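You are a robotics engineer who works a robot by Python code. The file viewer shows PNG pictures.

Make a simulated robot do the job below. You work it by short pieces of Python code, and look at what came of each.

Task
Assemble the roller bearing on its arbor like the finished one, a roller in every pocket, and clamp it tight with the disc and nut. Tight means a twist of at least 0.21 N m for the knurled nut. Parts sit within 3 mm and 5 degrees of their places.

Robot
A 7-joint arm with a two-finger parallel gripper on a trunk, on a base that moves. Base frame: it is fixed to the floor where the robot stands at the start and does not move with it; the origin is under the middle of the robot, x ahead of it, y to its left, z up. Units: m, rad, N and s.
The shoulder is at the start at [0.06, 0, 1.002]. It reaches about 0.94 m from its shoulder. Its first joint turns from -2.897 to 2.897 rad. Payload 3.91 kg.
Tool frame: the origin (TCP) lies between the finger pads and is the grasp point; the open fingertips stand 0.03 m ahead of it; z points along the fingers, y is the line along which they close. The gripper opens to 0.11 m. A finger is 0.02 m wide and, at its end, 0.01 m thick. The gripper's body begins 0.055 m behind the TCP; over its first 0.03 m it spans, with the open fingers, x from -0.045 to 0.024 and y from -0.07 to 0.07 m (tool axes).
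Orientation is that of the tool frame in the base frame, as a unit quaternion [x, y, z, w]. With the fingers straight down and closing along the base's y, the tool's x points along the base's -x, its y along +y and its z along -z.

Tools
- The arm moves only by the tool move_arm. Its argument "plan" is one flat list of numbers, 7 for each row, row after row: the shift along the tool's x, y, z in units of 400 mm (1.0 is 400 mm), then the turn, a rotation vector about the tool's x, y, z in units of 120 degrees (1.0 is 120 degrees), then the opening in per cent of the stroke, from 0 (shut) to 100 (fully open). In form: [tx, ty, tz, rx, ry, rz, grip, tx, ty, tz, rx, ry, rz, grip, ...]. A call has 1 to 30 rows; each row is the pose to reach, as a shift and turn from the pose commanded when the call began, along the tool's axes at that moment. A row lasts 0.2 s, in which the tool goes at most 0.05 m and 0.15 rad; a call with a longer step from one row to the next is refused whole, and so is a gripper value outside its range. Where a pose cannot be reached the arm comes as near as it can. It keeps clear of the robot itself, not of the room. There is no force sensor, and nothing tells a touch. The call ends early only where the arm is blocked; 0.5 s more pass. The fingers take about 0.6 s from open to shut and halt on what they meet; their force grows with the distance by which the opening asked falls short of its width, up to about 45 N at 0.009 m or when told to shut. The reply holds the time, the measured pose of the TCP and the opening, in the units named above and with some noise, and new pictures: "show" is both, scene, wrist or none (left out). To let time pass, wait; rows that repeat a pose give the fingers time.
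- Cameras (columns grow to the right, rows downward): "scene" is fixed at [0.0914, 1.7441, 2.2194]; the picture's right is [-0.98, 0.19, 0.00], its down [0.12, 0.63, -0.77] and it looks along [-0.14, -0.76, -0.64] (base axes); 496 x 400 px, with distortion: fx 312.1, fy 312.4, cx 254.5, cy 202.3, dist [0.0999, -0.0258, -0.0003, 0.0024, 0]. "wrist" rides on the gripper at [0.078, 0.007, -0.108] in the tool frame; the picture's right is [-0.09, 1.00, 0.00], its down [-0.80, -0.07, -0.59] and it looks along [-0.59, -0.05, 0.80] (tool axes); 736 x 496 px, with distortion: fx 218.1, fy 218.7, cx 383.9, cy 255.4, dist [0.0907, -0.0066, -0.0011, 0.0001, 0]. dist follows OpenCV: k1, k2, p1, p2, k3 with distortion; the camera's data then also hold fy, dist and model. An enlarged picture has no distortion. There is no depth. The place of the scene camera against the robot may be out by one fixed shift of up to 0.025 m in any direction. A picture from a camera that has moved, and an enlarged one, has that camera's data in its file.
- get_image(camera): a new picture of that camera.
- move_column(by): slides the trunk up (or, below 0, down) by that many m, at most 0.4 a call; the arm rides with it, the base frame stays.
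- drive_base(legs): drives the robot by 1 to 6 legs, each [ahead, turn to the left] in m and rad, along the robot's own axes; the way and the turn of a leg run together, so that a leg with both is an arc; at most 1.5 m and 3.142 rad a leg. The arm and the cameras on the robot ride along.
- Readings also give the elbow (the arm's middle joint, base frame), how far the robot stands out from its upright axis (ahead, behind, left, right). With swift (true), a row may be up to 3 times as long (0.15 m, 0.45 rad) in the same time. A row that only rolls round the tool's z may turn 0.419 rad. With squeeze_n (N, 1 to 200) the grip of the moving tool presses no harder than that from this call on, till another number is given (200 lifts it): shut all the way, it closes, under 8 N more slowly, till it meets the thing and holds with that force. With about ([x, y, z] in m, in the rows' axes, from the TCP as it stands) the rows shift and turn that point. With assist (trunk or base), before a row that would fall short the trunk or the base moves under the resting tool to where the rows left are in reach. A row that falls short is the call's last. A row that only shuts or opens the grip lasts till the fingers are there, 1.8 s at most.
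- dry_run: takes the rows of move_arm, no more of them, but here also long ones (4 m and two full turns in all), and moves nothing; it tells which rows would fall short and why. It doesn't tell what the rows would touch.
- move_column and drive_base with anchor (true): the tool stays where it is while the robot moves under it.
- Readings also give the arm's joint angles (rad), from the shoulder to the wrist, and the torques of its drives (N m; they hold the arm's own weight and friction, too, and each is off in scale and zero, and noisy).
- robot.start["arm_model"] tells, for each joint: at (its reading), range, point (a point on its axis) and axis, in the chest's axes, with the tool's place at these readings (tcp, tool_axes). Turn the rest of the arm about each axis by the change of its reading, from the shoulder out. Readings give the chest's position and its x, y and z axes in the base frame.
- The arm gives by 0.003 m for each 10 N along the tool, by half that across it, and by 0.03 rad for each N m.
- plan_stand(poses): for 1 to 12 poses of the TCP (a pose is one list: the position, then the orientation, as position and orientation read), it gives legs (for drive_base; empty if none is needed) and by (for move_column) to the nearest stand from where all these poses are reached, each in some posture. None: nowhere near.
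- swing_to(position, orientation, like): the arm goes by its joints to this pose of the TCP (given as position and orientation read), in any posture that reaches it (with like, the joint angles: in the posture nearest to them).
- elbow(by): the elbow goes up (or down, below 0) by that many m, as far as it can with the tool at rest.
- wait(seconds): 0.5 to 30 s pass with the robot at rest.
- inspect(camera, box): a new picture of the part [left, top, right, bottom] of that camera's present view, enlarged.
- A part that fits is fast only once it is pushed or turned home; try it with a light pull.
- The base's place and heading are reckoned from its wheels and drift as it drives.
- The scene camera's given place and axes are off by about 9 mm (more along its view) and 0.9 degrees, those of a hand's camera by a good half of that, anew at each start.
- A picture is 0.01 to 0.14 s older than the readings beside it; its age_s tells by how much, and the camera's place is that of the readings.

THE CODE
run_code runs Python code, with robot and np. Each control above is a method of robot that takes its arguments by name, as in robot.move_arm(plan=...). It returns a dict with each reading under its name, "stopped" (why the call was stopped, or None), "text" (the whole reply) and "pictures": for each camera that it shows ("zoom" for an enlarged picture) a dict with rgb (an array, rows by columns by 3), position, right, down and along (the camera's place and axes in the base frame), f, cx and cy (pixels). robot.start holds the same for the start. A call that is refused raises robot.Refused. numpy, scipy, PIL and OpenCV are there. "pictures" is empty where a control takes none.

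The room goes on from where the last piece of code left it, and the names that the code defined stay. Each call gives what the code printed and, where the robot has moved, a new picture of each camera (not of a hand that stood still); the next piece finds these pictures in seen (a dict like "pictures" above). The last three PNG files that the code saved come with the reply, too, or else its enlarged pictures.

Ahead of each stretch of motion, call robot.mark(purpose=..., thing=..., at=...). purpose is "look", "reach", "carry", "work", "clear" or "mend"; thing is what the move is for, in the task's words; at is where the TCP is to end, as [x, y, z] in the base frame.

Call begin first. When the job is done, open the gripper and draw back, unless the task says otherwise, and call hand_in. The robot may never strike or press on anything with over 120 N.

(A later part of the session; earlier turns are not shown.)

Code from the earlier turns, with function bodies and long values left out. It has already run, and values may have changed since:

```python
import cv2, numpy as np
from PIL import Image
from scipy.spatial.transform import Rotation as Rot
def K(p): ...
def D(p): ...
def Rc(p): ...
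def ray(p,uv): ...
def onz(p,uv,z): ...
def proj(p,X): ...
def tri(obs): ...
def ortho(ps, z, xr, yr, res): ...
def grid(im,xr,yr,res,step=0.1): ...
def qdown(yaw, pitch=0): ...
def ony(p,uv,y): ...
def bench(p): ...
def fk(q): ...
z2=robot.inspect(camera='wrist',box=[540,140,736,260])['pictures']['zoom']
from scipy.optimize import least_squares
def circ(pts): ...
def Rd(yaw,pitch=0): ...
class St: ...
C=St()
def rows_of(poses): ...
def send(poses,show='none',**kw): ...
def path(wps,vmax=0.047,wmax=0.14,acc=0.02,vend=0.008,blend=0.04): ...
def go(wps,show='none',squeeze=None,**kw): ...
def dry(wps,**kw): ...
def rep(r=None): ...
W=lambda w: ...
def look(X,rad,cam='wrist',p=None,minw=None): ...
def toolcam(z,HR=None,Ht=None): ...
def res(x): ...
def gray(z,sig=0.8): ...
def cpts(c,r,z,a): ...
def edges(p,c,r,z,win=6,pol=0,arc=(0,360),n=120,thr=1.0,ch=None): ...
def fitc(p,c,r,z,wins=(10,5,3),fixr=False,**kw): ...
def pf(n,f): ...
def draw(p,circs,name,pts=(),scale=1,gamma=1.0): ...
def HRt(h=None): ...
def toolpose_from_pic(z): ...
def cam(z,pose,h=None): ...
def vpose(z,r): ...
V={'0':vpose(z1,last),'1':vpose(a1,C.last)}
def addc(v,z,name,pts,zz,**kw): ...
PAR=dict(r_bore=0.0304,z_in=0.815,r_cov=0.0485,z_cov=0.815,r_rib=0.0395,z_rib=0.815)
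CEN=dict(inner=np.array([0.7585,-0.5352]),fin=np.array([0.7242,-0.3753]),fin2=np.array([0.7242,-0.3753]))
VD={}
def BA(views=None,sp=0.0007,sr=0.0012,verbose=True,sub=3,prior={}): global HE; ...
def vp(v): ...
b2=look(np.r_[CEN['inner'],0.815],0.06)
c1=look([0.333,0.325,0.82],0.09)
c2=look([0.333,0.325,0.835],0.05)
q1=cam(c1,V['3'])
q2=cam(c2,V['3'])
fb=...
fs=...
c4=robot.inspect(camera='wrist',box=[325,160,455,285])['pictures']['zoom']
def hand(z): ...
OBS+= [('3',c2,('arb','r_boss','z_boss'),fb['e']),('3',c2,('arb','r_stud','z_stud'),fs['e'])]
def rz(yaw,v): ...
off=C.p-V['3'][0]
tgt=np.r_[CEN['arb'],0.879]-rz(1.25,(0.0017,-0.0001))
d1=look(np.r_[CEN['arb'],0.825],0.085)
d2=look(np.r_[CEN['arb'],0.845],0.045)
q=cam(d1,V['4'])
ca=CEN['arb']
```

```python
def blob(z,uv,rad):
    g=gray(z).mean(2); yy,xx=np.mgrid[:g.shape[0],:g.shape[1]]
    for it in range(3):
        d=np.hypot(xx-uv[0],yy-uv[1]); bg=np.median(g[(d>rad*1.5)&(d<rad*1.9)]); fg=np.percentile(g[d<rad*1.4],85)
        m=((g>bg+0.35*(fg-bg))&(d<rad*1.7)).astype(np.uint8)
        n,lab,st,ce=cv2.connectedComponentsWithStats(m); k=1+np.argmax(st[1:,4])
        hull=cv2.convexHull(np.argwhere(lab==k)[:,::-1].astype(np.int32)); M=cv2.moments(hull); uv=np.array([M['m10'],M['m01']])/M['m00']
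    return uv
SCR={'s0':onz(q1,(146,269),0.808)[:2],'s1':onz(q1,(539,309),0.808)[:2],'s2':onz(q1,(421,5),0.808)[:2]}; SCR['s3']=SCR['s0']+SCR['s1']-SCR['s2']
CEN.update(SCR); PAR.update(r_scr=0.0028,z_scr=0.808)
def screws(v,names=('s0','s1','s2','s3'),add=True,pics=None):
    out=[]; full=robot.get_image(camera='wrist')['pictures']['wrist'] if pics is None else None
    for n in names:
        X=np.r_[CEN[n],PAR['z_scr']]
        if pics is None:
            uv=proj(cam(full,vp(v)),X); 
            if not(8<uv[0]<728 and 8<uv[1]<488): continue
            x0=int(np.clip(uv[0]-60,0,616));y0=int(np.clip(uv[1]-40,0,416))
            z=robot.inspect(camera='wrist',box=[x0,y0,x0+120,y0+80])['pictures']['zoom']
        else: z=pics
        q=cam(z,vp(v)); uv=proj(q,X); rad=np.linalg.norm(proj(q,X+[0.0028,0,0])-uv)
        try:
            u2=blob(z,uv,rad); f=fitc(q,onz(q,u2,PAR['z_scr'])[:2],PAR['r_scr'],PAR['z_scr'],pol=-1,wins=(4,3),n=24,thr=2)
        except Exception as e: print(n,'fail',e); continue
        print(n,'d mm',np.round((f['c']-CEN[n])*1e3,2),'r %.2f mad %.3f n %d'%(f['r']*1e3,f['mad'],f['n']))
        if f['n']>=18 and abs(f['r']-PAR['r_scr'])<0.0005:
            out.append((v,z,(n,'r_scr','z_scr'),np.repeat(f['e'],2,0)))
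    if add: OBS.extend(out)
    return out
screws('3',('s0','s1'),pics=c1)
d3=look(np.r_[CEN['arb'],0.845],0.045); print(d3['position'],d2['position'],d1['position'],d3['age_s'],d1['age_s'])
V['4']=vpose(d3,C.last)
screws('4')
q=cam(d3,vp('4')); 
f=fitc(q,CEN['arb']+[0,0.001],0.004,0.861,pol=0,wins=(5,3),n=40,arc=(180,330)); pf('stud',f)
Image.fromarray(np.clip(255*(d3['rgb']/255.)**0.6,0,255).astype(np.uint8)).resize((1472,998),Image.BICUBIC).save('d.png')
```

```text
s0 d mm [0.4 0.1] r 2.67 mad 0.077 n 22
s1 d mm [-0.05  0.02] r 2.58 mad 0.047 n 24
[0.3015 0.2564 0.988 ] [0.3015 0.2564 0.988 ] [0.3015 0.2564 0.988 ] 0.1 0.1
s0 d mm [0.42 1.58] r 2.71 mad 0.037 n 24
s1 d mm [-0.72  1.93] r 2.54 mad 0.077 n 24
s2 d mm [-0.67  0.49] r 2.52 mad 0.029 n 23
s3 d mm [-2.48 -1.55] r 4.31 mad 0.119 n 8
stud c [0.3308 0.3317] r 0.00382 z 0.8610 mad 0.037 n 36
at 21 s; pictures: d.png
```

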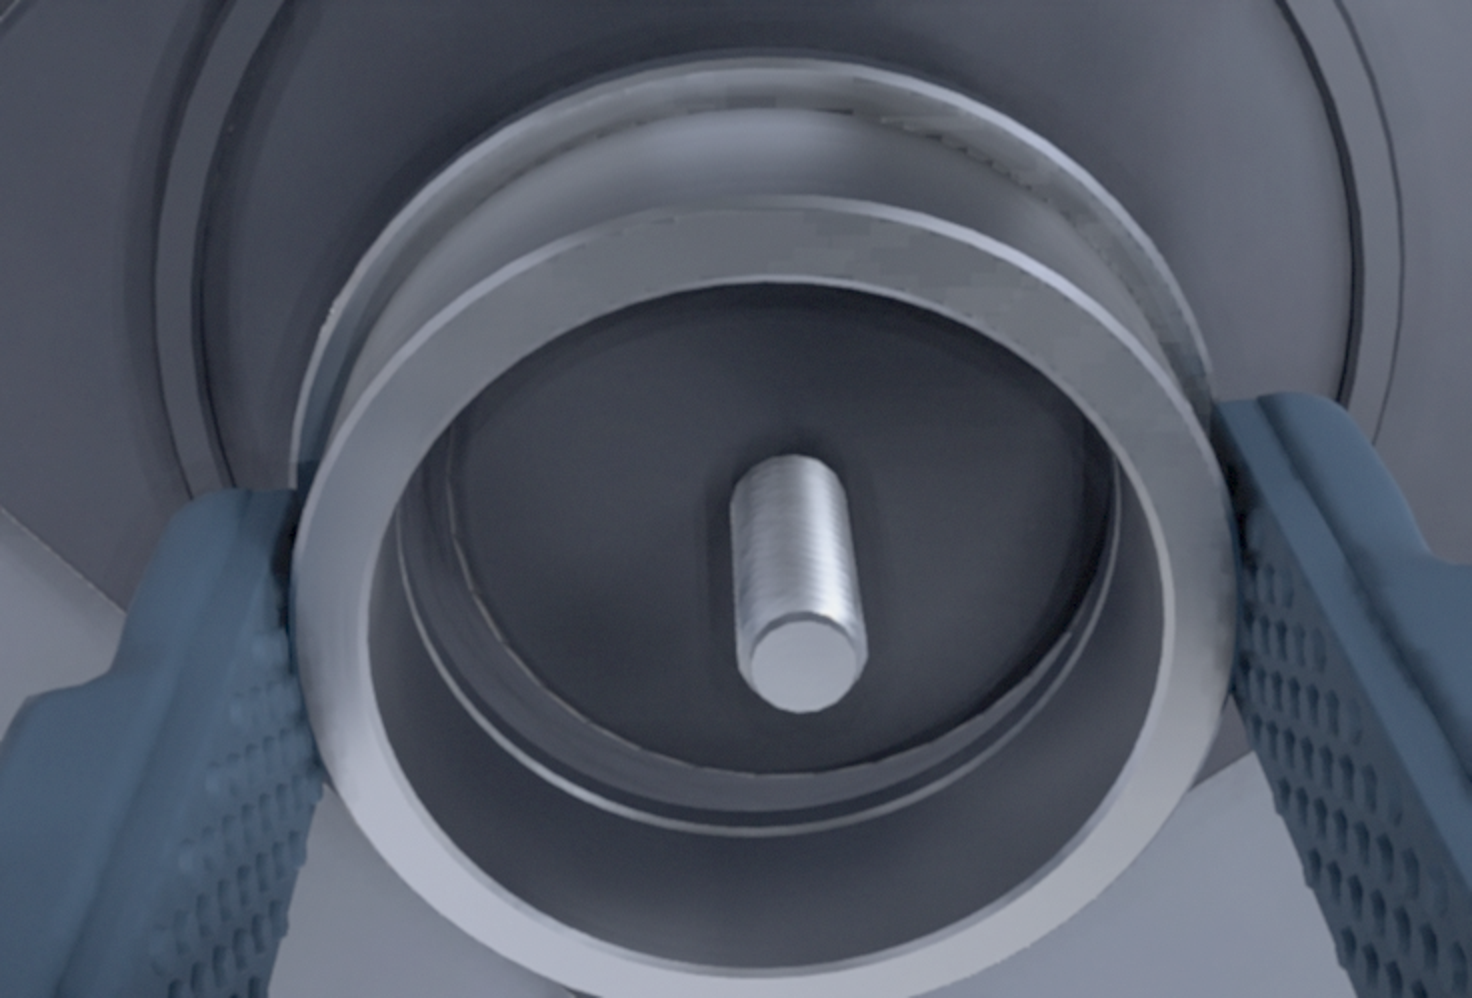

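```python
f=fitc(q,f['c'],0.0039,0.861,pol=-1,wins=(3,2),n=40); pf('stud',f); OBS.append(('4',d3,('arb','r_stud','z_stud'),f['e']))
# rim: inner top edge (brighter outward of the dark line)
fr3=fitc(cam(c1,vp('3')),CEN['arb'],0.0563,0.8105,pol=1,wins=(4,3),arc=(-60,280)); pf('rim3',fr3)
fr4=fitc(cam(d1,vp('4')),CEN['arb']+[-0.0003,0.0015],0.0563,0.8105,pol=1,wins=(4,3),arc=(160,345)); pf('rim4',fr4)
OBS+=[('3',c1,('arb','r_rim','z_rim'),fr3['e']),('4',d1,('arb','r_rim','z_rim'),fr4['e'])]
BA()
print((CEN['s0']+CEN['s1'])/2,np.linalg.norm(CEN['s0']-CEN['s2']),np.linalg.norm(CEN['s1']-CEN['s2']))
for zz in (-0.015,-0.016,-0.017): fh=fitc(hand(d3),(0.001,0),0.03,zz,pol=0,wins=(8,4)); pf('held bore',fh)
p,R=vp('4'); print('tool',p,'arbor in hand frame',Rd(0).apply(R.inv().apply(np.r_[CEN['arb'],0.834]-p)), 'tilt',R.apply([0,0,1]))
```

```text
stud c [0.3312 0.3328] r 0.00407 z 0.8610 mad 0.027 n 37
rim3 c [0.3317 0.3302] r 0.05616 z 0.8105 mad 0.069 n 116
rim4 c [0.331  0.3317] r 0.05636 z 0.8105 mad 0.008 n 120
cost 34.2 n 537 HE mrad/mm [-10.2   3.7   7.8  -1.2  -5.1  -4.3] +- [1.3 1.8 1.7 0.6 0.3 1. ] fing [0.0096 0.0003] [-0.2  0.   0.2 -0.   0.2 -0.  -0.1  0. ]
{'r_bore': (29.98, 0.1), 'r_boss': (27.98, 0.25), 'r_cov': (47.46, 0.11), 'r_rib': (38.62, 0.09), 'r_rim': (56.16, 0.49), 'r_scr': (2.57, 0.05), 'r_stud': (4.01, 0.08), 'z_boss': (836.28, 2.05), 'z_cov': (826.1, 1.29), 'z_in': (821.12, 1.33), 'z_rib': (826.24, 1.28), 'z_rim': (810.86, 2.24), 'z_scr': (809.29, 2.23), 'z_stud': (863.09, 1.84)}
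{'arb': [331.2, 330.9], 'fin': [725.1, -383.1], 'fin2': [725.0, -383.0], 'inner': [758.2, -539.0], 's0': [405.6, 289.9], 's1': [256.7, 372.3], 's2': [290.0, 256.5]}
{'0': [-0.2, 0.1, 0.2, -0.0, 0.1, -0.0], '1': [-0.0, 0.3, -0.1, 0.1, -0.3, -0.3], '2': [-0.0, -0.1, 0.0, -0.0, 0.2, 0.4], '3': [0.5, 0.3, -0.2, -0.3, 0.5, 0.2], '4': [-0.2, 0.1, 0.1, 0.3, -0.5, -0.2]}
[0.3311 0.3311] 0.12029389919935336 0.12050398222452141
held bore c [ 0.0012 -0.0001] r 0.02975 z -0.0150 mad 0.002 n 120
held bore c [ 0.0018 -0.0001] r 0.02998 z -0.0160 mad 0.003 n 120
held bore c [ 0.0024 -0.0001] r 0.03022 z -0.0170 mad 0.005 n 120
tool [0.3331 0.3279 0.8791] arbor in hand frame [ 0.0023  0.0026 -0.0451] tilt [-0.0022 -0.0001 -1.    ]
at 21 s; pictures: none, as the robot has not moved
```

```python
NV=[5]
def arbview(stud=True,rim=None,names=('s0','s1','s2','s3'),ba=False):
    v=str(NV[0]);NV[0]+=1
    z=look(np.r_[CEN['arb'],0.84],0.05); V[v]=vpose(z,C.last); ob=screws(v,names)
    if stud:
        q=cam(z,vp(v)); d=np.mean([fitc(cam(o[1],vp(v)),CEN[o[2][0]],PAR['r_scr'],PAR['z_scr'],pol=-1,wins=(14,5,3),n=24,fixr=True)['c']-CEN[o[2][0]] for o in ob],0) if ob else 0
        f=fitc(q,CEN['arb']+d,PAR['r_stud'],PAR['z_stud'],pol=-1,wins=(8,4,2),n=40); pf('stud',f)
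        if f['n']>28 and abs(f['r']-PAR['r_stud'])<0.0003: ob.append((v,z,('arb','r_stud','z_stud'),f['e'])); OBS.append(ob[-1])
    if ba: BA()
    else: locate(v)
    return v,z
def locate(v,sp=0.0007,sr=0.0012):
    obs=[o for o in OBS if o[0]==v]
    def f(x):
        pose=(V[v][0]+x[3:],Rot.from_rotvec(x[:3])*V[v][1]); out=[x[:3]/sr,x[3:]/sp]
        for _,z,name,e in obs:
            X=onz(cam(z,pose),e[::3],PAR[name[2]])[:,:2]; out.append((np.linalg.norm(X-CEN[name[0]],axis=1)-PAR[name[1]])/0.0003)
        return np.concatenate(out)
    s=least_squares(f,np.zeros(6),x_scale=1e-3,loss='soft_l1'); VD[v]=s.x; p,R=vp(v)
    print('view',v,'adj',np.round(s.x*1e3,1),'tool',p,'true-cmd mm',np.round((p-C.p)*1e3,1),'rms',np.round(np.sqrt(np.mean(s.fun[6:]**2))*0.3,3) if len(s.fun)>6 else None)
def inhand(v,X):
    p,R=vp(v); return Rd(0).apply(R.inv().apply(np.array(X)-p))
robot.mark(purpose='carry',thing='inner ring',at=[0.331,0.329,0.846])
r=go([(C.p+rz(1.25,(0.0005,0.0027))+[0,0,-0.003],Rd(1.25),0)],vend=0.003); rep()
v,z=arbview(names=('s0','s1','s2'),ba=True)
print('arbor in hand',inhand(v,np.r_[CEN['arb'],PAR['z_boss']]))
Image.fromarray(np.clip(255*(z['rgb']/255.)**0.6,0,255).astype(np.uint8)).save('d.png')
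```

```text
t 21.7 cmd [0.3281 0.3294 0.8766] err mm [ 0.3  0.3 -0.7] rot err [0.002 0.001 0.001] w 0.0708 
 q [-1.384, 0.742, -0.187, 2.147, 0.459, 0.29, -0.15] tq [-0.32, -23.22, -0.22, -2.77, -0.09, -0.02, -0.03] chest z 1.1518
s0 d mm [-0.78  0.68] r 2.65 mad 0.042 n 24
s1 d mm [-0.41  0.23] r 2.52 mad 0.047 n 24
s2 d mm [-0.33  0.58] r 2.50 mad 0.021 n 24
stud c [0.3306 0.3312] r 0.00399 z 0.8631 mad 0.036 n 37
cost 42.1 n 604 HE mrad/mm [-10.4   3.6   7.9  -1.2  -5.1  -4.3] +- [1.2 1.8 1.7 0.6 0.3 1. ] fing [0.0096 0.0003] [-0.2  0.1  0.2  0.   0.2 -0.1 -0.1 -0. ]
{'r_bore': (29.98, 0.1), 'r_boss': (28.06, 0.22), 'r_cov': (47.46, 0.11), 'r_rib': (38.62, 0.09), 'r_rim': (56.31, 0.42), 'r_scr': (2.57, 0.04), 'r_stud': (4.03, 0.06), 'z_boss': (835.6, 1.76), 'z_cov': (826.12, 1.28), 'z_in': (821.13, 1.33), 'z_rib': (826.26, 1.28), 'z_rim': (810.14, 1.92), 'z_scr': (808.54, 1.89), 'z_stud': (862.44, 1.58)}
{'arb': [331.0, 331.3], 'fin': [725.1, -383.1], 'fin2': [725.0, -383.0], 'inner': [758.2, -539.0], 's0': [405.6, 290.2], 's1': [256.2, 372.9], 's2': [289.8, 256.7]}
{'0': [-0.2, 0.1, 0.2, -0.0, 0.1, -0.0], '1': [-0.0, 0.3, -0.1, 0.0, -0.3, -0.3], '2': [-0.0, -0.1, 0.0, -0.0, 0.3, 0.4], '3': [0.6, 0.3, -0.1, -0.3, 0.7, 0.2], '4': [-0.0, 0.1, 0.5, 0.1, -0.3, -0.5], '5': [-0.2, 0.1, -0.6, 0.2, -0.4, 0.3]}
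arbor in hand [ 0.0027 -0.0008 -0.0412]
at 22 s; pictures: scene, wrist, d.png
```

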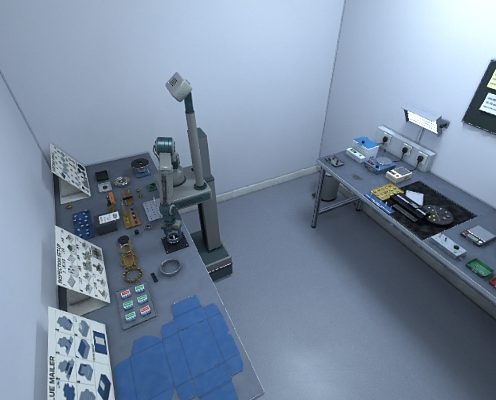

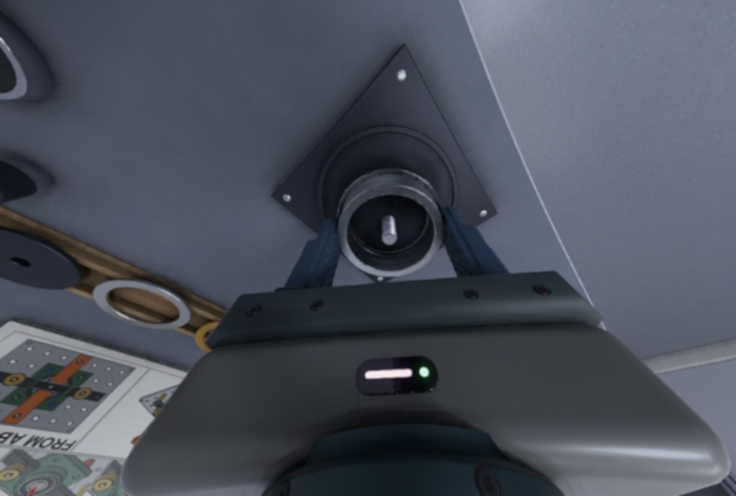

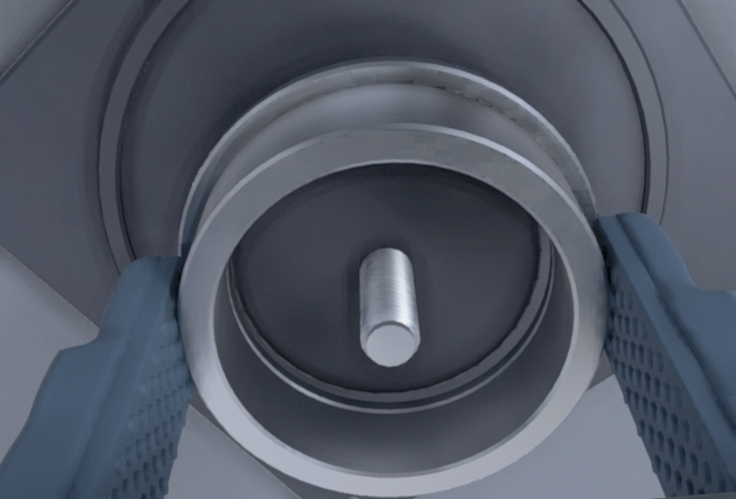

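```python
r=go([(C.p+rz(1.25,(0.0007,-0.0005))+[0,0,-0.004],Rd(1.25),0),(C.p+rz(1.25,(0.0007,-0.0005))+[0,0,-0.0300],Rd(1.25),0)],vend=0.003,acc=0.002,vmax=0.007,blend=0.002); rep()
v,z=arbview(names=('s0','s1','s2'),ba=True)
print('arbor in hand',inhand(v,np.r_[CEN['arb'],PAR['z_boss']]))
for zz in (-0.015,-0.016): fh=fitc(hand(z),(0.001,0),0.0355,zz,pol=0,wins=(6,3)); pf('held',fh)
Image.fromarray(np.clip(255*(z['rgb']/255.)**0.6,0,255).astype(np.uint8)).save('d.png')
```

```text
t 23.4 cmd [0.3288 0.3299 0.8466] err mm [1.  0.5 0.7] rot err [-0.001  0.002  0.001] w 0.0708 
 q [-1.346, 0.813, -0.141, 2.126, 0.471, 0.234, -0.168] tq [-0.78, -24.05, -0.63, -2.59, -0.16, 0.07, 0.07] chest z 1.1518
s0 d mm [0.46 0.54] r 2.68 mad 0.042 n 24
s1 d mm [0.54 0.65] r 2.57 mad 0.046 n 24
s2 d mm [0.55 0.54] r 2.51 mad 0.022 n 22
stud c [0.3317 0.3319] r 0.00399 z 0.8624 mad 0.007 n 35
cost 49.8 n 669 HE mrad/mm [-10.2   3.6   8.   -1.2  -5.1  -4.3] +- [1.2 1.8 1.7 0.6 0.3 1. ] fing [0.0096 0.0003] [-0.2  0.1  0.2  0.   0.1 -0.1 -0.1 -0. ]
{'r_bore': (29.98, 0.1), 'r_boss': (28.02, 0.19), 'r_cov': (47.46, 0.11), 'r_rib': (38.62, 0.09), 'r_rim': (56.23, 0.37), 'r_scr': (2.57, 0.03), 'r_stud': (4.01, 0.06), 'z_boss': (835.88, 1.56), 'z_cov': (826.09, 1.28), 'z_in': (821.12, 1.33), 'z_rib': (826.24, 1.28), 'z_rim': (810.44, 1.7), 'z_scr': (808.78, 1.66), 'z_stud': (862.67, 1.41)}
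{'arb': [331.2, 331.3], 'fin': [725.1, -383.1], 'fin2': [725.1, -383.0], 'inner': [758.2, -539.0], 's0': [405.6, 290.3], 's1': [256.5, 372.9], 's2': [289.9, 256.9]}
{'0': [-0.1, 0.1, 0.2, -0.0, 0.1, -0.0], '1': [-0.0, 0.3, -0.1, 0.0, -0.3, -0.3], '2': [-0.0, -0.1, 0.0, -0.0, 0.2, 0.4], '3': [0.6, 0.3, -0.2, -0.3, 0.8, 0.2], '4': [0.0, 0.2, 0.4, 0.3, -0.2, -0.5], '5': [-0.2, 0.2, -0.6, 0.4, -0.3, 0.3], '6': [-0.2, -0.3, 0.2, -0.4, -0.4, 0.0]}
arbor in hand [ 0.0015 -0.0001 -0.0124]
held c [ 0.0012 -0.0001] r 0.03554 z -0.0150 mad 0.053 n 108
held c [ 0.0018 -0.0001] r 0.03583 z -0.0160 mad 0.057 n 108
at 23 s; pictures: scene, wrist, d.png
```

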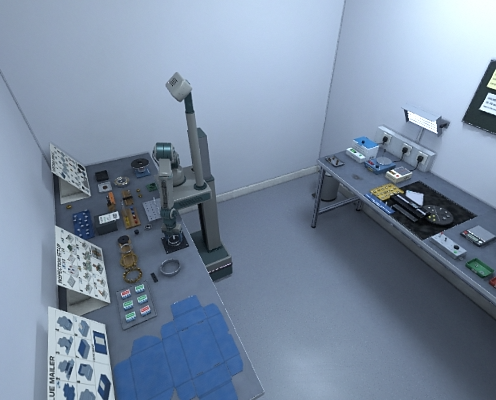

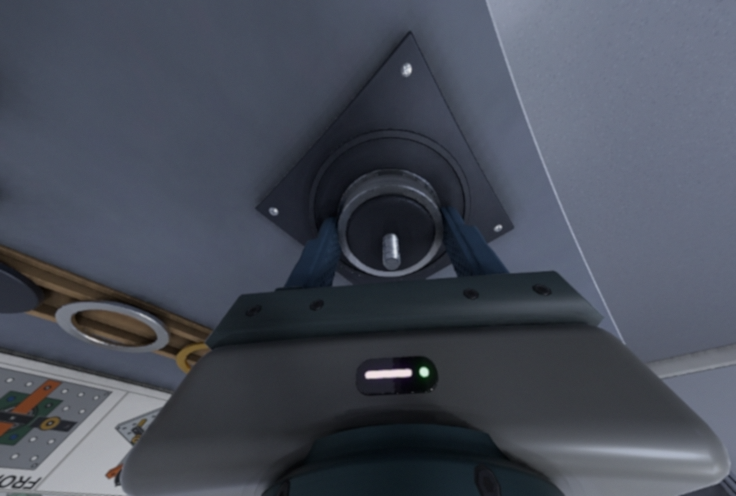

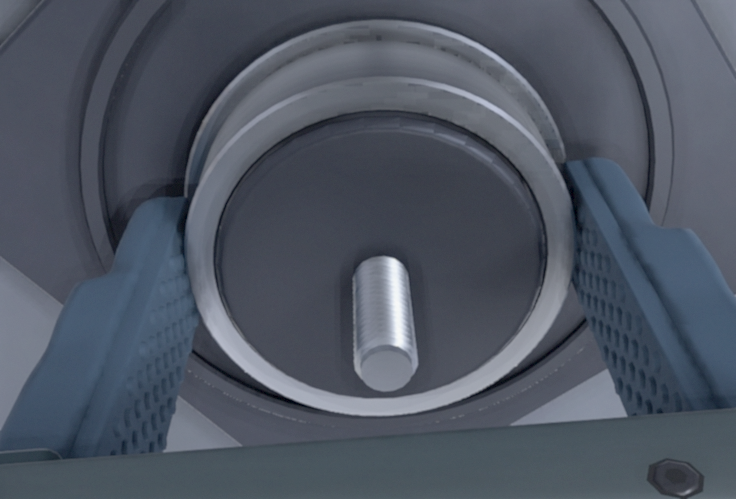

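```python
robot.mark(purpose='carry',thing='inner ring',at=[0.331,0.329,0.844])
r=send([(C.p+[0,0,-0.002],Rd(1.25),0),(C.p+[0,0,-0.004],Rd(1.25),0)]); rep()
v,z=arbview(names=('s0','s1','s2'))
print('arbor in hand',inhand(v,np.r_[CEN['arb'],PAR['z_boss']]))
for zz in (-0.015,-0.016): fh=fitc(hand(z),(0.001,0),0.0355,zz,pol=0,wins=(6,3)); pf('held',fh)
q=cam(z2,vp('0'))
print('cage',circ(onz(q,[(545,255),(620,165),(700,135),(600,290),(560,283)],0.802)))
print('cover',circ(onz(q,[(360,275),(440,180),(505,159),(553,195),(400,310),(490,270)],0.82)))
print('rib',circ(onz(q,[(208,280),(260,205),(320,187),(357,215),(245,311),(320,280)],0.82)))
print('disc',circ(onz(q,[(76,285),(110,230),(165,209),(201,240),(110,314),(170,293)],0.82)))
print('nut',onz(q,(178,131),0.825))
so=robot.inspect(camera='scene',box=[115,245,195,295])['pictures']['zoom']
Image.fromarray(np.clip(255*(z['rgb']/255.)**0.6,0,255).astype(np.uint8)).save('d.png');Image.fromarray(so['rgb']).save('e.png')
```

```text
t 23.9 cmd [0.3288 0.3299 0.8426] err mm [1.  0.5 4.3] rot err [0.    0.    0.001] w 0.0708 
 q [-1.346, 0.817, -0.143, 2.122, 0.469, 0.232, -0.166] tq [-0.85, -17.52, -0.46, -2.16, -0.19, -0.38, 0.13] chest z 1.153
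s0 d mm [0.48 0.29] r 2.67 mad 0.060 n 24
s1 d mm [ 0.59 -0.02] r 2.53 mad 0.047 n 24
s2 d mm [0.55 0.21] r 2.50 mad 0.029 n 23
stud c [0.3315 0.3315] r 0.00397 z 0.8627 mad 0.014 n 35
view 7 adj [ 0.4  1.1 -0.5 -0.5 -0.2  0.1] tool [0.3305 0.3301 0.8476] true-cmd mm [1.7 0.1 5. ] rms 0.109
arbor in hand [ 0.0014 -0.0002 -0.0118]
held c [ 0.0012 -0.0001] r 0.03554 z -0.0150 mad 0.070 n 105
held c [ 0.0018 -0.0001] r 0.03582 z -0.0160 mad 0.065 n 106
cage (array([0.5567, 0.5424]), np.float64(0.048610085740787505))
cover (array([0.5878, 0.4166]), np.float64(0.04599436975358149))
rib (array([0.6154, 0.3235]), np.float64(0.038966999173153924))
disc (array([0.6391, 0.2453]), np.float64(0.033800817618194784))
nut [0.5653 0.2107 0.825 ]
at 24 s; pictures: scene, wrist, d.png, e.png
```

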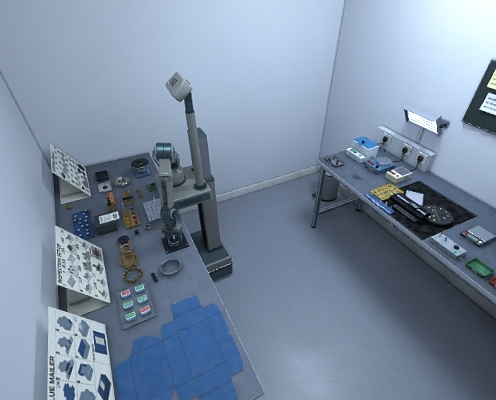

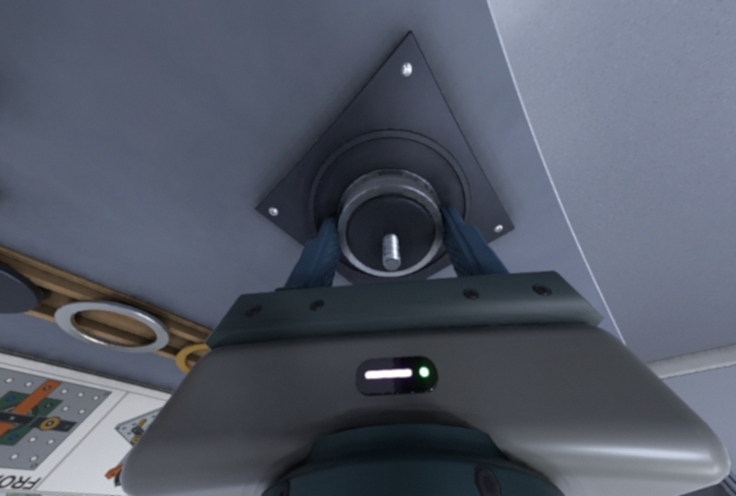

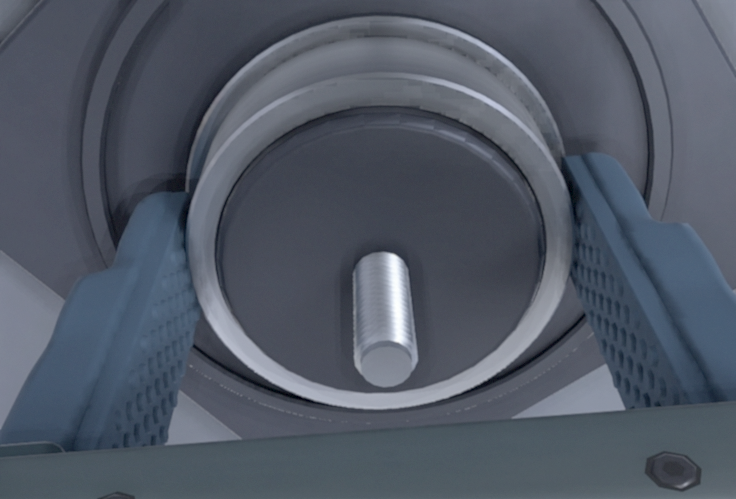

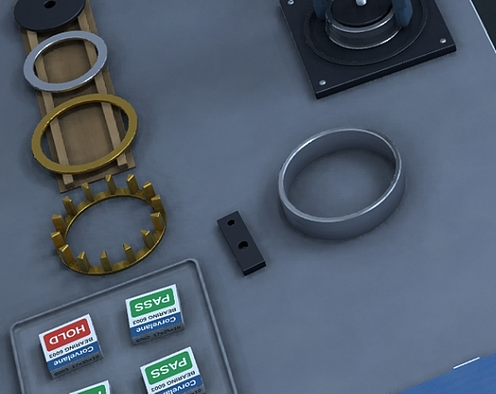

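```python
robot.mark(purpose='clear',thing='inner ring',at=[0.331,0.329,0.92])
pp=C.p+[0,0,0.004]
r=send([(pp,C.R,0),(pp,C.R,W(0.09))])
robot.mark(purpose='reach',thing='cage',at=[0.557,0.542,0.835])
r=go([(C.p+[0,0,0.085],Rd(1.25),W(0.10)),([0.557,0.542,0.93],Rd(1.2),100),([0.557,0.542,0.895],Rd(1.2),100)],blend=0.045); rep()
e1=look([0.557,0.542,0.805],0.062); V['8']=vpose(e1,C.last); NV[0]=9
e2=look([0.36,0.53,0.81],0.07)
e3=look([0.59,0.417,0.815],0.06)
```

```text
t 27.6 cmd [0.557 0.542 0.895] err mm [-0.5  3.  -0.6] rot err [-0.002  0.003  0.005] w 0.1079 
 q [-1.047, 1.183, -0.33, 1.025, 0.37, 0.99, -0.202] tq [-0.21, -32.82, -1.9, -5.37, -0.18, -0.07, 0.02] chest z 1.1526
at 28 s; pictures: scene, wrist, 121_zoom.png, 123_zoom.png, 125_zoom.png
```

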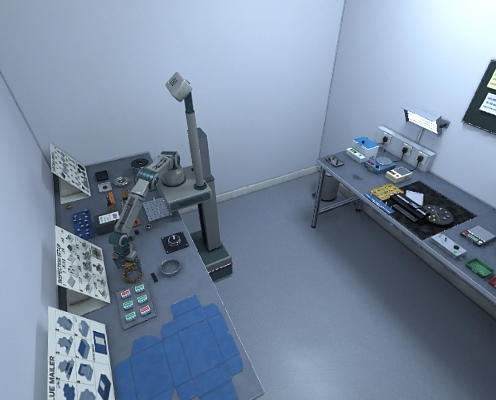

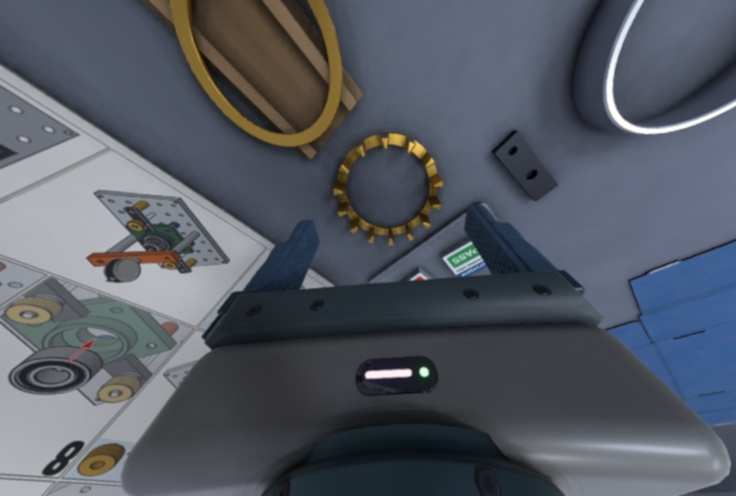

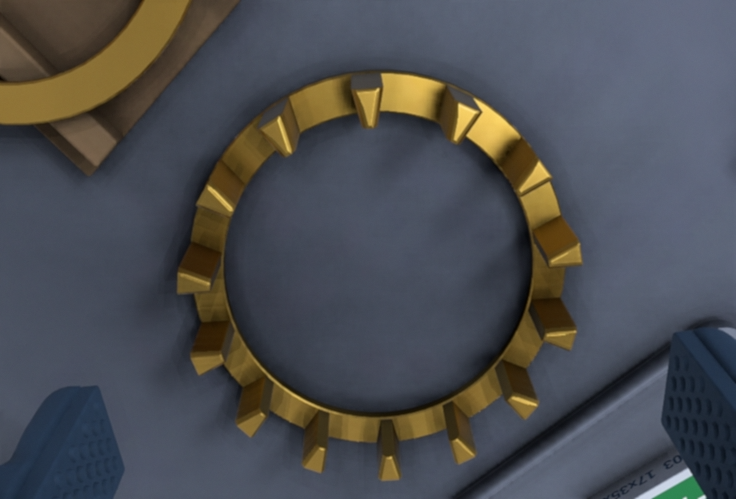

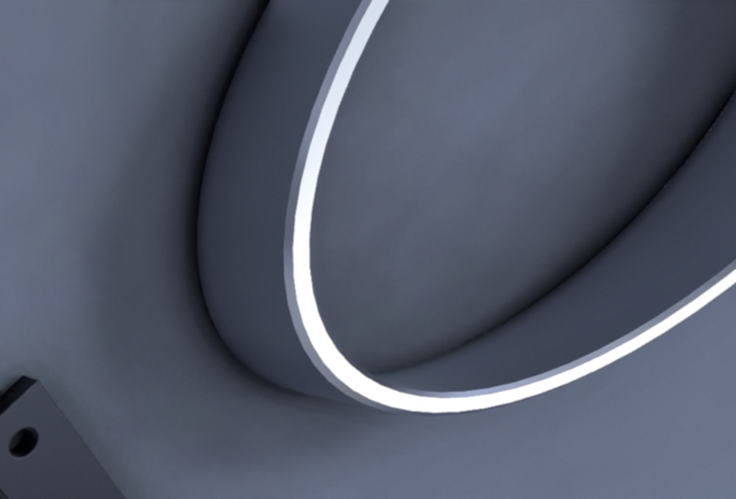

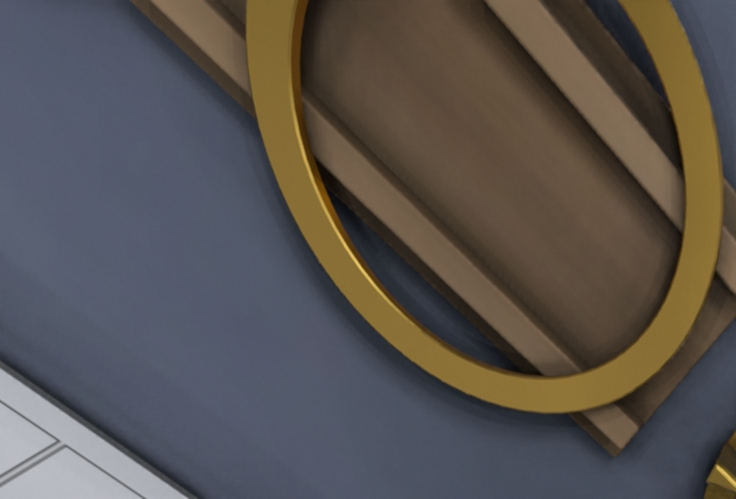

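```python
q=cam(e1,vp('8'))
for zz in (0.798,0.802):
    c,r=circ(onz(q,[(225,250),(400,114),(533,260),(385,410),(310,128)],zz)); fi=fitc(q,c,r,zz,pol=1,ch=(1,0,-1),wins=(6,3)); pf('cage in',fi)
    c,r=circ(onz(q,[(193,225),(410,72),(565,285),(350,441),(310,85)],zz)); fo=fitc(q,c,r,zz,pol=-1,ch=(1,0,-1),wins=(6,3)); pf('cage out',fo)
tips=[(368,105),(464,123),(535,178),(569,256),(563,339),(525,408),(463,452),(389,467),(314,459),(248,422),(205,361),(193,284),(216,203),(280,139)]
for zz in (0.815,0.82,0.825): print(zz,circ(onz(q,tips,zz)))
Image.fromarray(np.clip(255*(e1['rgb'][50:495,150:610]/255.)**0.7,0,255).astype(np.uint8)).resize((1380,1335),Image.BICUBIC).save('d.png')
q=cam(e2,vp('8'))
for zz in (0.822,0.826,0.83):
    c,r=circ(onz(q,[(388,0),(310,250),(440,398),(730,263)],zz)); fi=fitc(q,c,r,zz,pol=1,wins=(5,3),thr=5); pf('outer ring in',fi)
    c,r=circ(onz(q,[(370,0),(294,255),(440,412),(730,280)],zz)); fi=fitc(q,c,r,zz,pol=-1,wins=(5,3),thr=5); pf('outer ring top out',fi)
print(circ(onz(q,[(268,0),(198,240),(215,330),(280,388),(222,110)],0.7985)),circ(onz(q,[(730,95),(640,220),(520,315),(400,370)],0.7985)))
```

```text
cage in c [0.5568 0.5438] r 0.04002 z 0.7980 mad 0.069 n 113
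cage out c [0.5569 0.544 ] r 0.04849 z 0.7980 mad 0.059 n 90
cage in c [0.5562 0.5425] r 0.03925 z 0.8020 mad 0.066 n 113
cage out c [0.5564 0.5426] r 0.04756 z 0.8020 mad 0.057 n 90
0.815 (array([0.5571, 0.5458]), np.float64(0.04595838403771796))
0.82 (array([0.5563, 0.5439]), np.float64(0.04476369246706224))
0.825 (array([0.5556, 0.5421]), np.float64(0.043569000896402706))
outer ring in c [0.3467 0.5373] r 0.05249 z 0.8220 mad 0.022 n 52
outer ring top out c [0.3467 0.5372] r 0.05548 z 0.8220 mad 0.004 n 51
outer ring in c [0.3507 0.5359] r 0.05136 z 0.8260 mad 0.022 n 52
outer ring top out c [0.3506 0.5359] r 0.05428 z 0.8260 mad 0.004 n 51
outer ring in c [0.3546 0.5345] r 0.05023 z 0.8300 mad 0.024 n 52
outer ring top out c [0.3545 0.5345] r 0.05309 z 0.8300 mad 0.004 n 51
(array([0.3488, 0.5361]), np.float64(0.05666717760242175)) (array([0.3486, 0.5411]), np.float64(0.04640657168191021))
at 28 s; pictures: d.png
```

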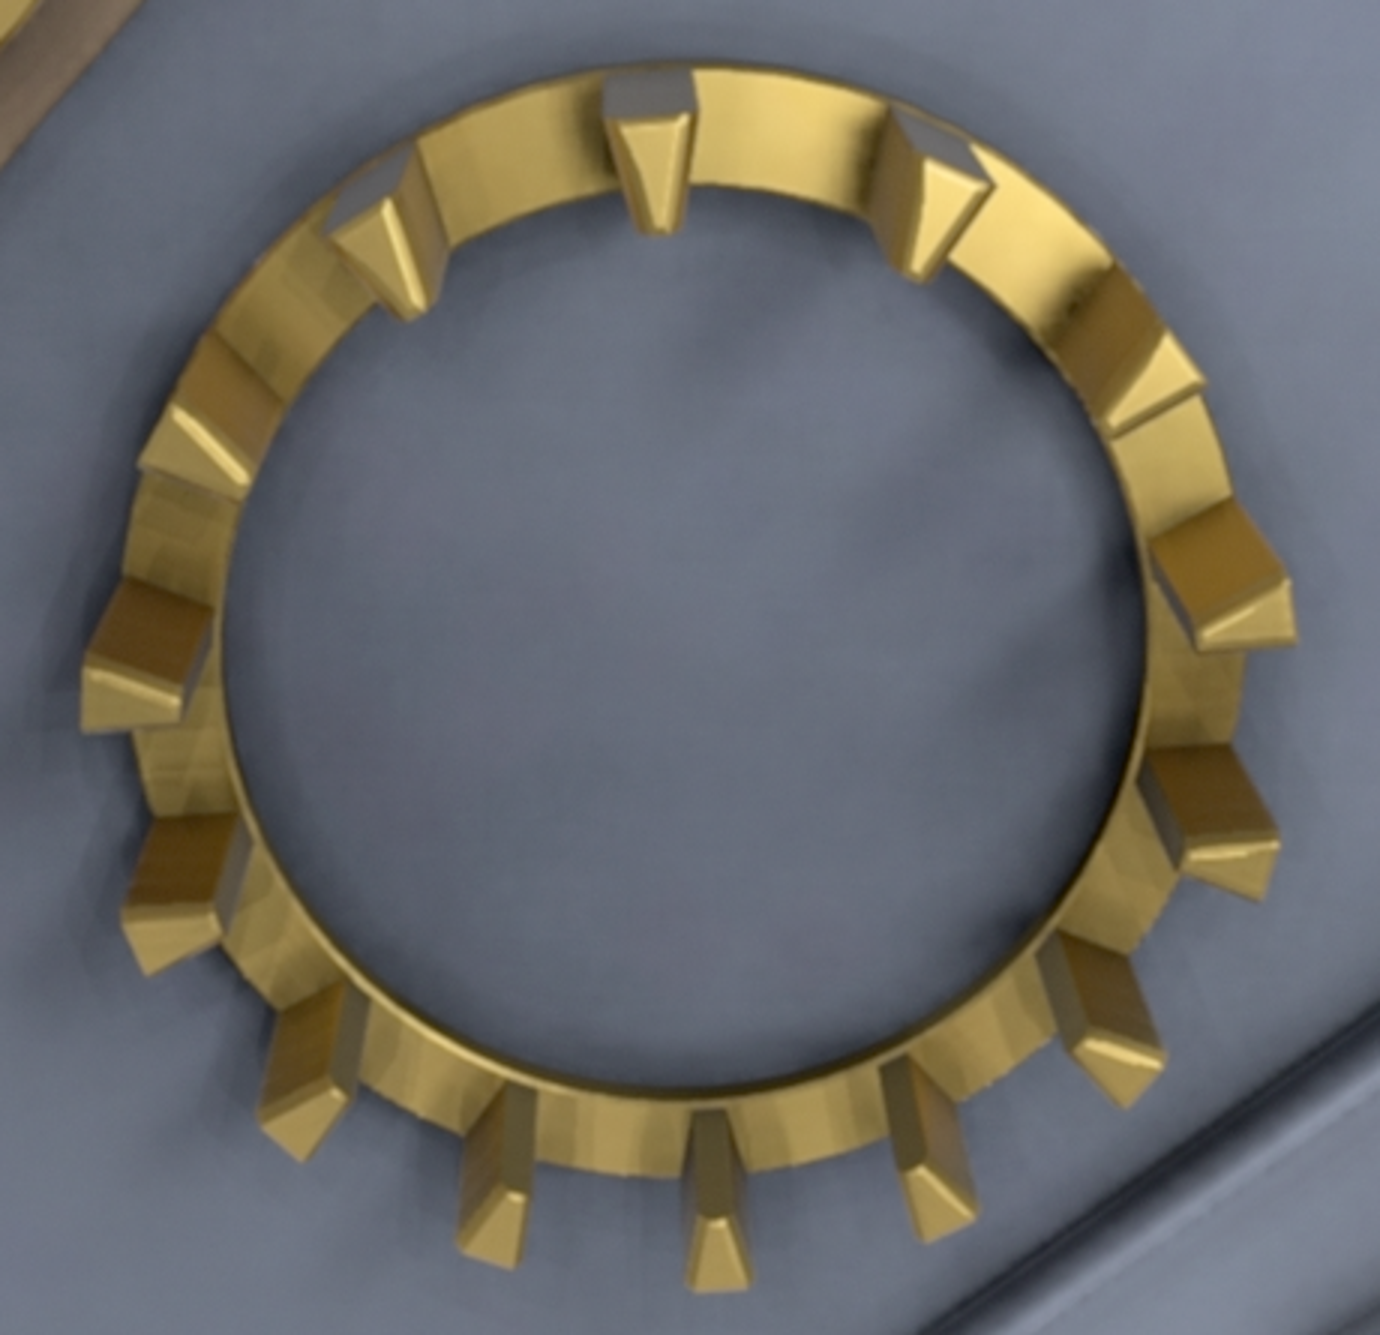

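```python
q=cam(e1,vp('8')); cc=np.array([0.5562,0.5427])
T=onz(q,tips,0.823)[:,:2]; c_,r_=circ(T); ang=np.arctan2(*(T-c_).T[::-1]); ph=np.angle(np.exp(14j*ang).mean())/14; print(c_,r_,ph,np.abs(np.exp(14j*ang).mean()))
PITCH=2*np.pi/14
yaw=1.2+((ph-(1.2+np.pi/2)+PITCH/2)%PITCH-PITCH/2); print('yaw',yaw)
off=C.p-V['8'][0]; print(off)
tgt=np.r_[cc,0.838]
robot.mark(purpose='reach',thing='cage',at=list(tgt))
r=go([(tgt+off+[0,0,0.025],Rd(yaw),100),(tgt+off,Rd(yaw),100)],blend=0.01); rep()
g1=look(np.r_[cc,0.812],0.062); V['9']=vpose(g1,C.last); NV[0]=10
q=cam(g1,vp('9')); f=fitc(q,cc,0.0394,0.801,pol=1,ch=(1,0,-1),wins=(8,4)); pf('in',f); print(inhand('9',np.r_[f['c'],0.801]))
```

```text
[0.5559 0.5428] 0.04404687752466531 -0.17200330603563546 0.9848496193684203
yaw 1.3987930207592607
[-0.0004 -0.0023  0.0001]
t 29.1 cmd [0.5558 0.5404 0.8381] err mm [-0.2  3.   2. ] rot err [ 0.     0.003 -0.002] w 0.1079 
 q [-1.018, 1.272, -0.269, 0.993, 0.33, 0.918, -0.372] tq [-0.97, -32.49, -1.13, -5.13, -0.13, -0.03, 0.02] chest z 1.1525
in c [0.5566 0.5433] r 0.03966 z 0.8010 mad 0.079 n 110
[ 0.0008  0.0005 -0.0394]
at 29 s; pictures: scene, wrist, 129_zoom.png
```

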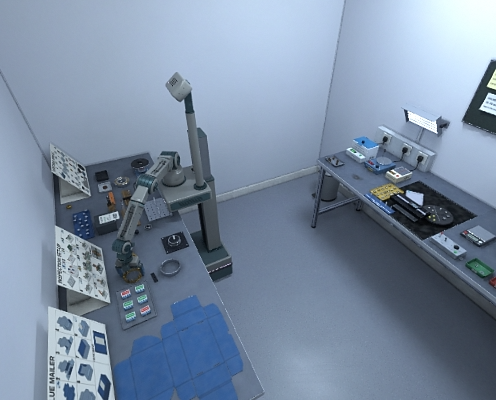

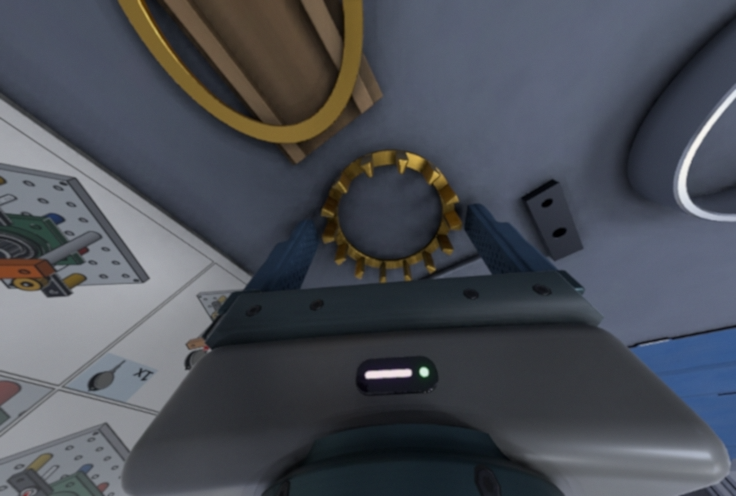

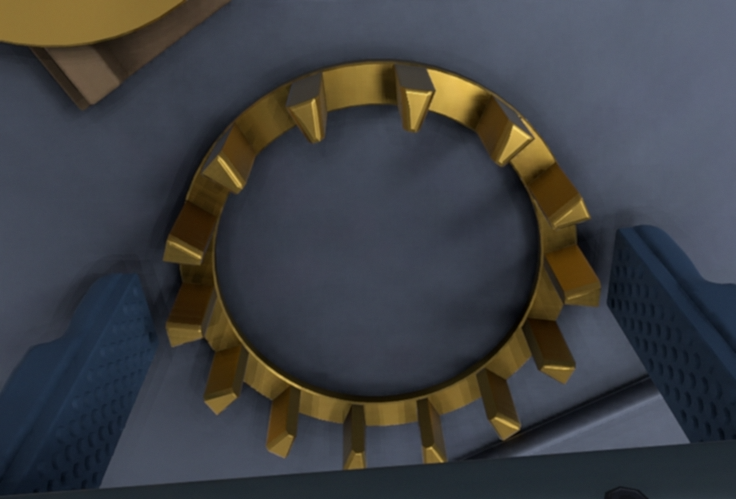

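```python
r=send([(C.p,C.R,0)],squeeze_n=15); print(r['width'])
robot.mark(purpose='carry',thing='cage',at=[0.331,0.331,0.852])
OFFA=np.array([-0.0012,-0.0005,0.0])
tgt=np.r_[CEN['arb'],0.882]-rz(1.25,(0.0008,0))
r=go([(C.p+[0,0,0.095],C.R,0),(tgt+OFFA+[0,0,0.06],Rd(1.25),0),(tgt+OFFA,Rd(1.25),0)],blend=0.035); rep()
v,z=arbview(names=('s0','s1','s2'),ba=True)
print('arbor in hand',inhand(v,np.r_[CEN['arb'],PAR['z_boss']]))
z=look(np.r_[CEN['arb'],0.85],0.062)
for zz in (-0.0394,): fh=fitc(hand(z),(0.0008,0),0.0396,zz,pol=1,ch=(1,0,-1),wins=(8,4)); pf('held',fh)
Image.fromarray(np.clip(255*(z['rgb']/255.)**0.7,0,255).astype(np.uint8)).save('d.png')
```

```text
0.0945
t 33.6 cmd [0.3297 0.3301 0.882 ] err mm [-1.5 -0.2  2.2] rot err [ 0.001 -0.002 -0.   ] w 0.0945 
 q [-1.408, 0.721, -0.209, 2.152, 0.461, 0.309, -0.15] tq [-0.36, -21.44, 0.01, -2.58, -0.09, -0.07, -0.05] chest z 1.1508
s0 d mm [ 0.18 -0.27] r 2.68 mad 0.038 n 24
s1 d mm [ 0.08 -0.08] r 2.50 mad 0.069 n 24
s2 d mm [ 0.02 -0.13] r 2.52 mad 0.022 n 24
stud c [0.3313 0.3312] r 0.00401 z 0.8627 mad 0.031 n 37
cost 67.3 n 802 HE mrad/mm [-10.5   3.5   8.   -1.1  -5.1  -4.3] +- [1.1 1.7 1.7 0.6 0.3 1. ] fing [0.0096 0.0003] [-0.2  0.1  0.2  0.1  0.1 -0.1 -0.2 -0. ]
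{'r_bore': (29.98, 0.1), 'r_boss': (28.01, 0.18), 'r_cov': (47.46, 0.11), 'r_rib': (38.62, 0.09), 'r_rim': (56.2, 0.34), 'r_scr': (2.56, 0.03), 'r_stud': (4.0, 0.05), 'z_boss': (835.96, 1.46), 'z_cov': (826.13, 1.28), 'z_in': (821.13, 1.33), 'z_rib': (826.27, 1.28), 'z_rim': (810.56, 1.58), 'z_scr': (808.91, 1.54), 'z_stud': (862.77, 1.32)}
{'arb': [331.2, 331.3], 'fin': [725.1, -383.1], 'fin2': [725.1, -383.0], 'inner': [758.2, -539.0], 's0': [405.7, 290.3], 's1': [256.6, 372.8], 's2': [290.1, 256.9]}
{'0': [-0.2, 0.0, 0.2, -0.0, 0.1, 0.0], '1': [-0.1, 0.3, -0.1, 0.0, -0.3, -0.4], '10': [0.1, 0.0, 0.7, 0.0, 0.2, -0.2], '2': [-0.0, -0.1, 0.0, -0.0, 0.3, 0.3], '3': [0.6, 0.2, -0.2, -0.2, 0.8, 0.1], '4': [-0.1, 0.0, 0.4, 0.3, -0.2, -0.5], '5': [-0.3, 0.1, -0.7, 0.5, -0.3, 0.3], '6': [-0.3, -0.5, 0.2, -0.3, -0.4, 0.0], '7': [0.3, 0.7, -0.5, -0.4, -0.2, 0.2]}
arbor in hand [ 0.002  -0.0017 -0.0485]
held c [ 0.0012 -0.0002] r 0.03976 z -0.0394 mad 0.098 n 88
at 34 s; pictures: scene, wrist, d.png
```

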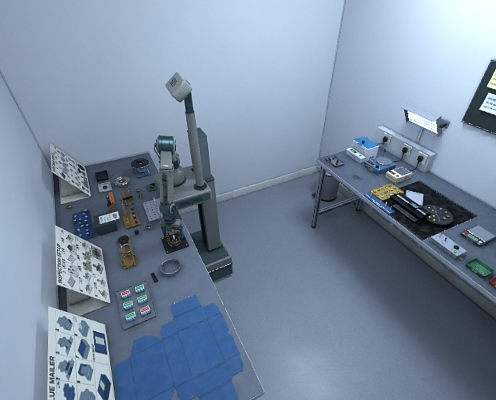

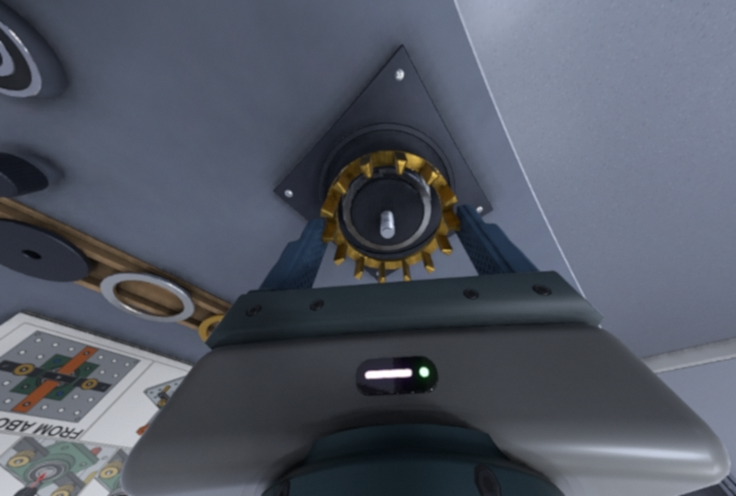

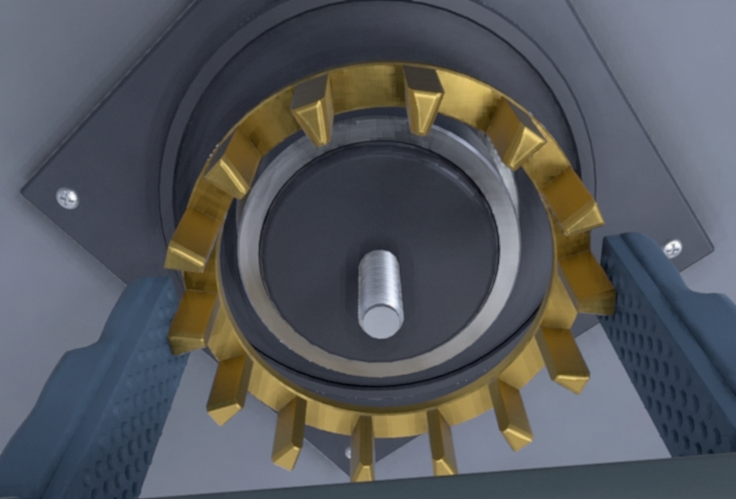

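```python
print(vp(v)[0]-C.p)
r=go([(C.p+rz(1.25,(0.0005,-0.0003))+[0,0,-0.024],Rd(1.25),0)],vend=0.003,acc=0.004,vmax=0.012); rep()
v,z=arbview(names=('s0','s1','s2'))
print('arbor in hand',inhand(v,np.r_[CEN['arb'],PAR['z_boss']]))
z=look(np.r_[CEN['arb'],0.83],0.062)
Image.fromarray(np.clip(255*(z['rgb']/255.)**0.7,0,255).astype(np.uint8)).save('d.png')
```

```text
[-0.0009 -0.0001  0.0024]
t 35.1 cmd [0.3301 0.3305 0.858 ] err mm [-1.  -0.4  1.5] rot err [ 0.001 -0.002 -0.   ] w 0.0945 
 q [-1.37, 0.782, -0.169, 2.135, 0.473, 0.258, -0.168] tq [-0.36, -22.53, -0.43, -2.6, -0.27, 0.08, 0.02] chest z 1.1508
s0 d mm [-1.14  0.28] r 2.68 mad 0.038 n 24
s1 d mm [-1.    0.11] r 2.23 mad 0.098 n 19
s2 d mm [-0.99  0.43] r 2.51 mad 0.025 n 23
stud c [0.3304 0.3316] r 0.00399 z 0.8628 mad 0.020 n 36
view 11 adj [-0.2 -1.   0.3  0.9 -0.3  0. ] tool [0.3302 0.3301 0.8603] true-cmd mm [ 0.  -0.4  2.3] rms 0.203
arbor in hand [ 0.0015 -0.0006 -0.0244]
at 35 s; pictures: scene, wrist, d.png
```

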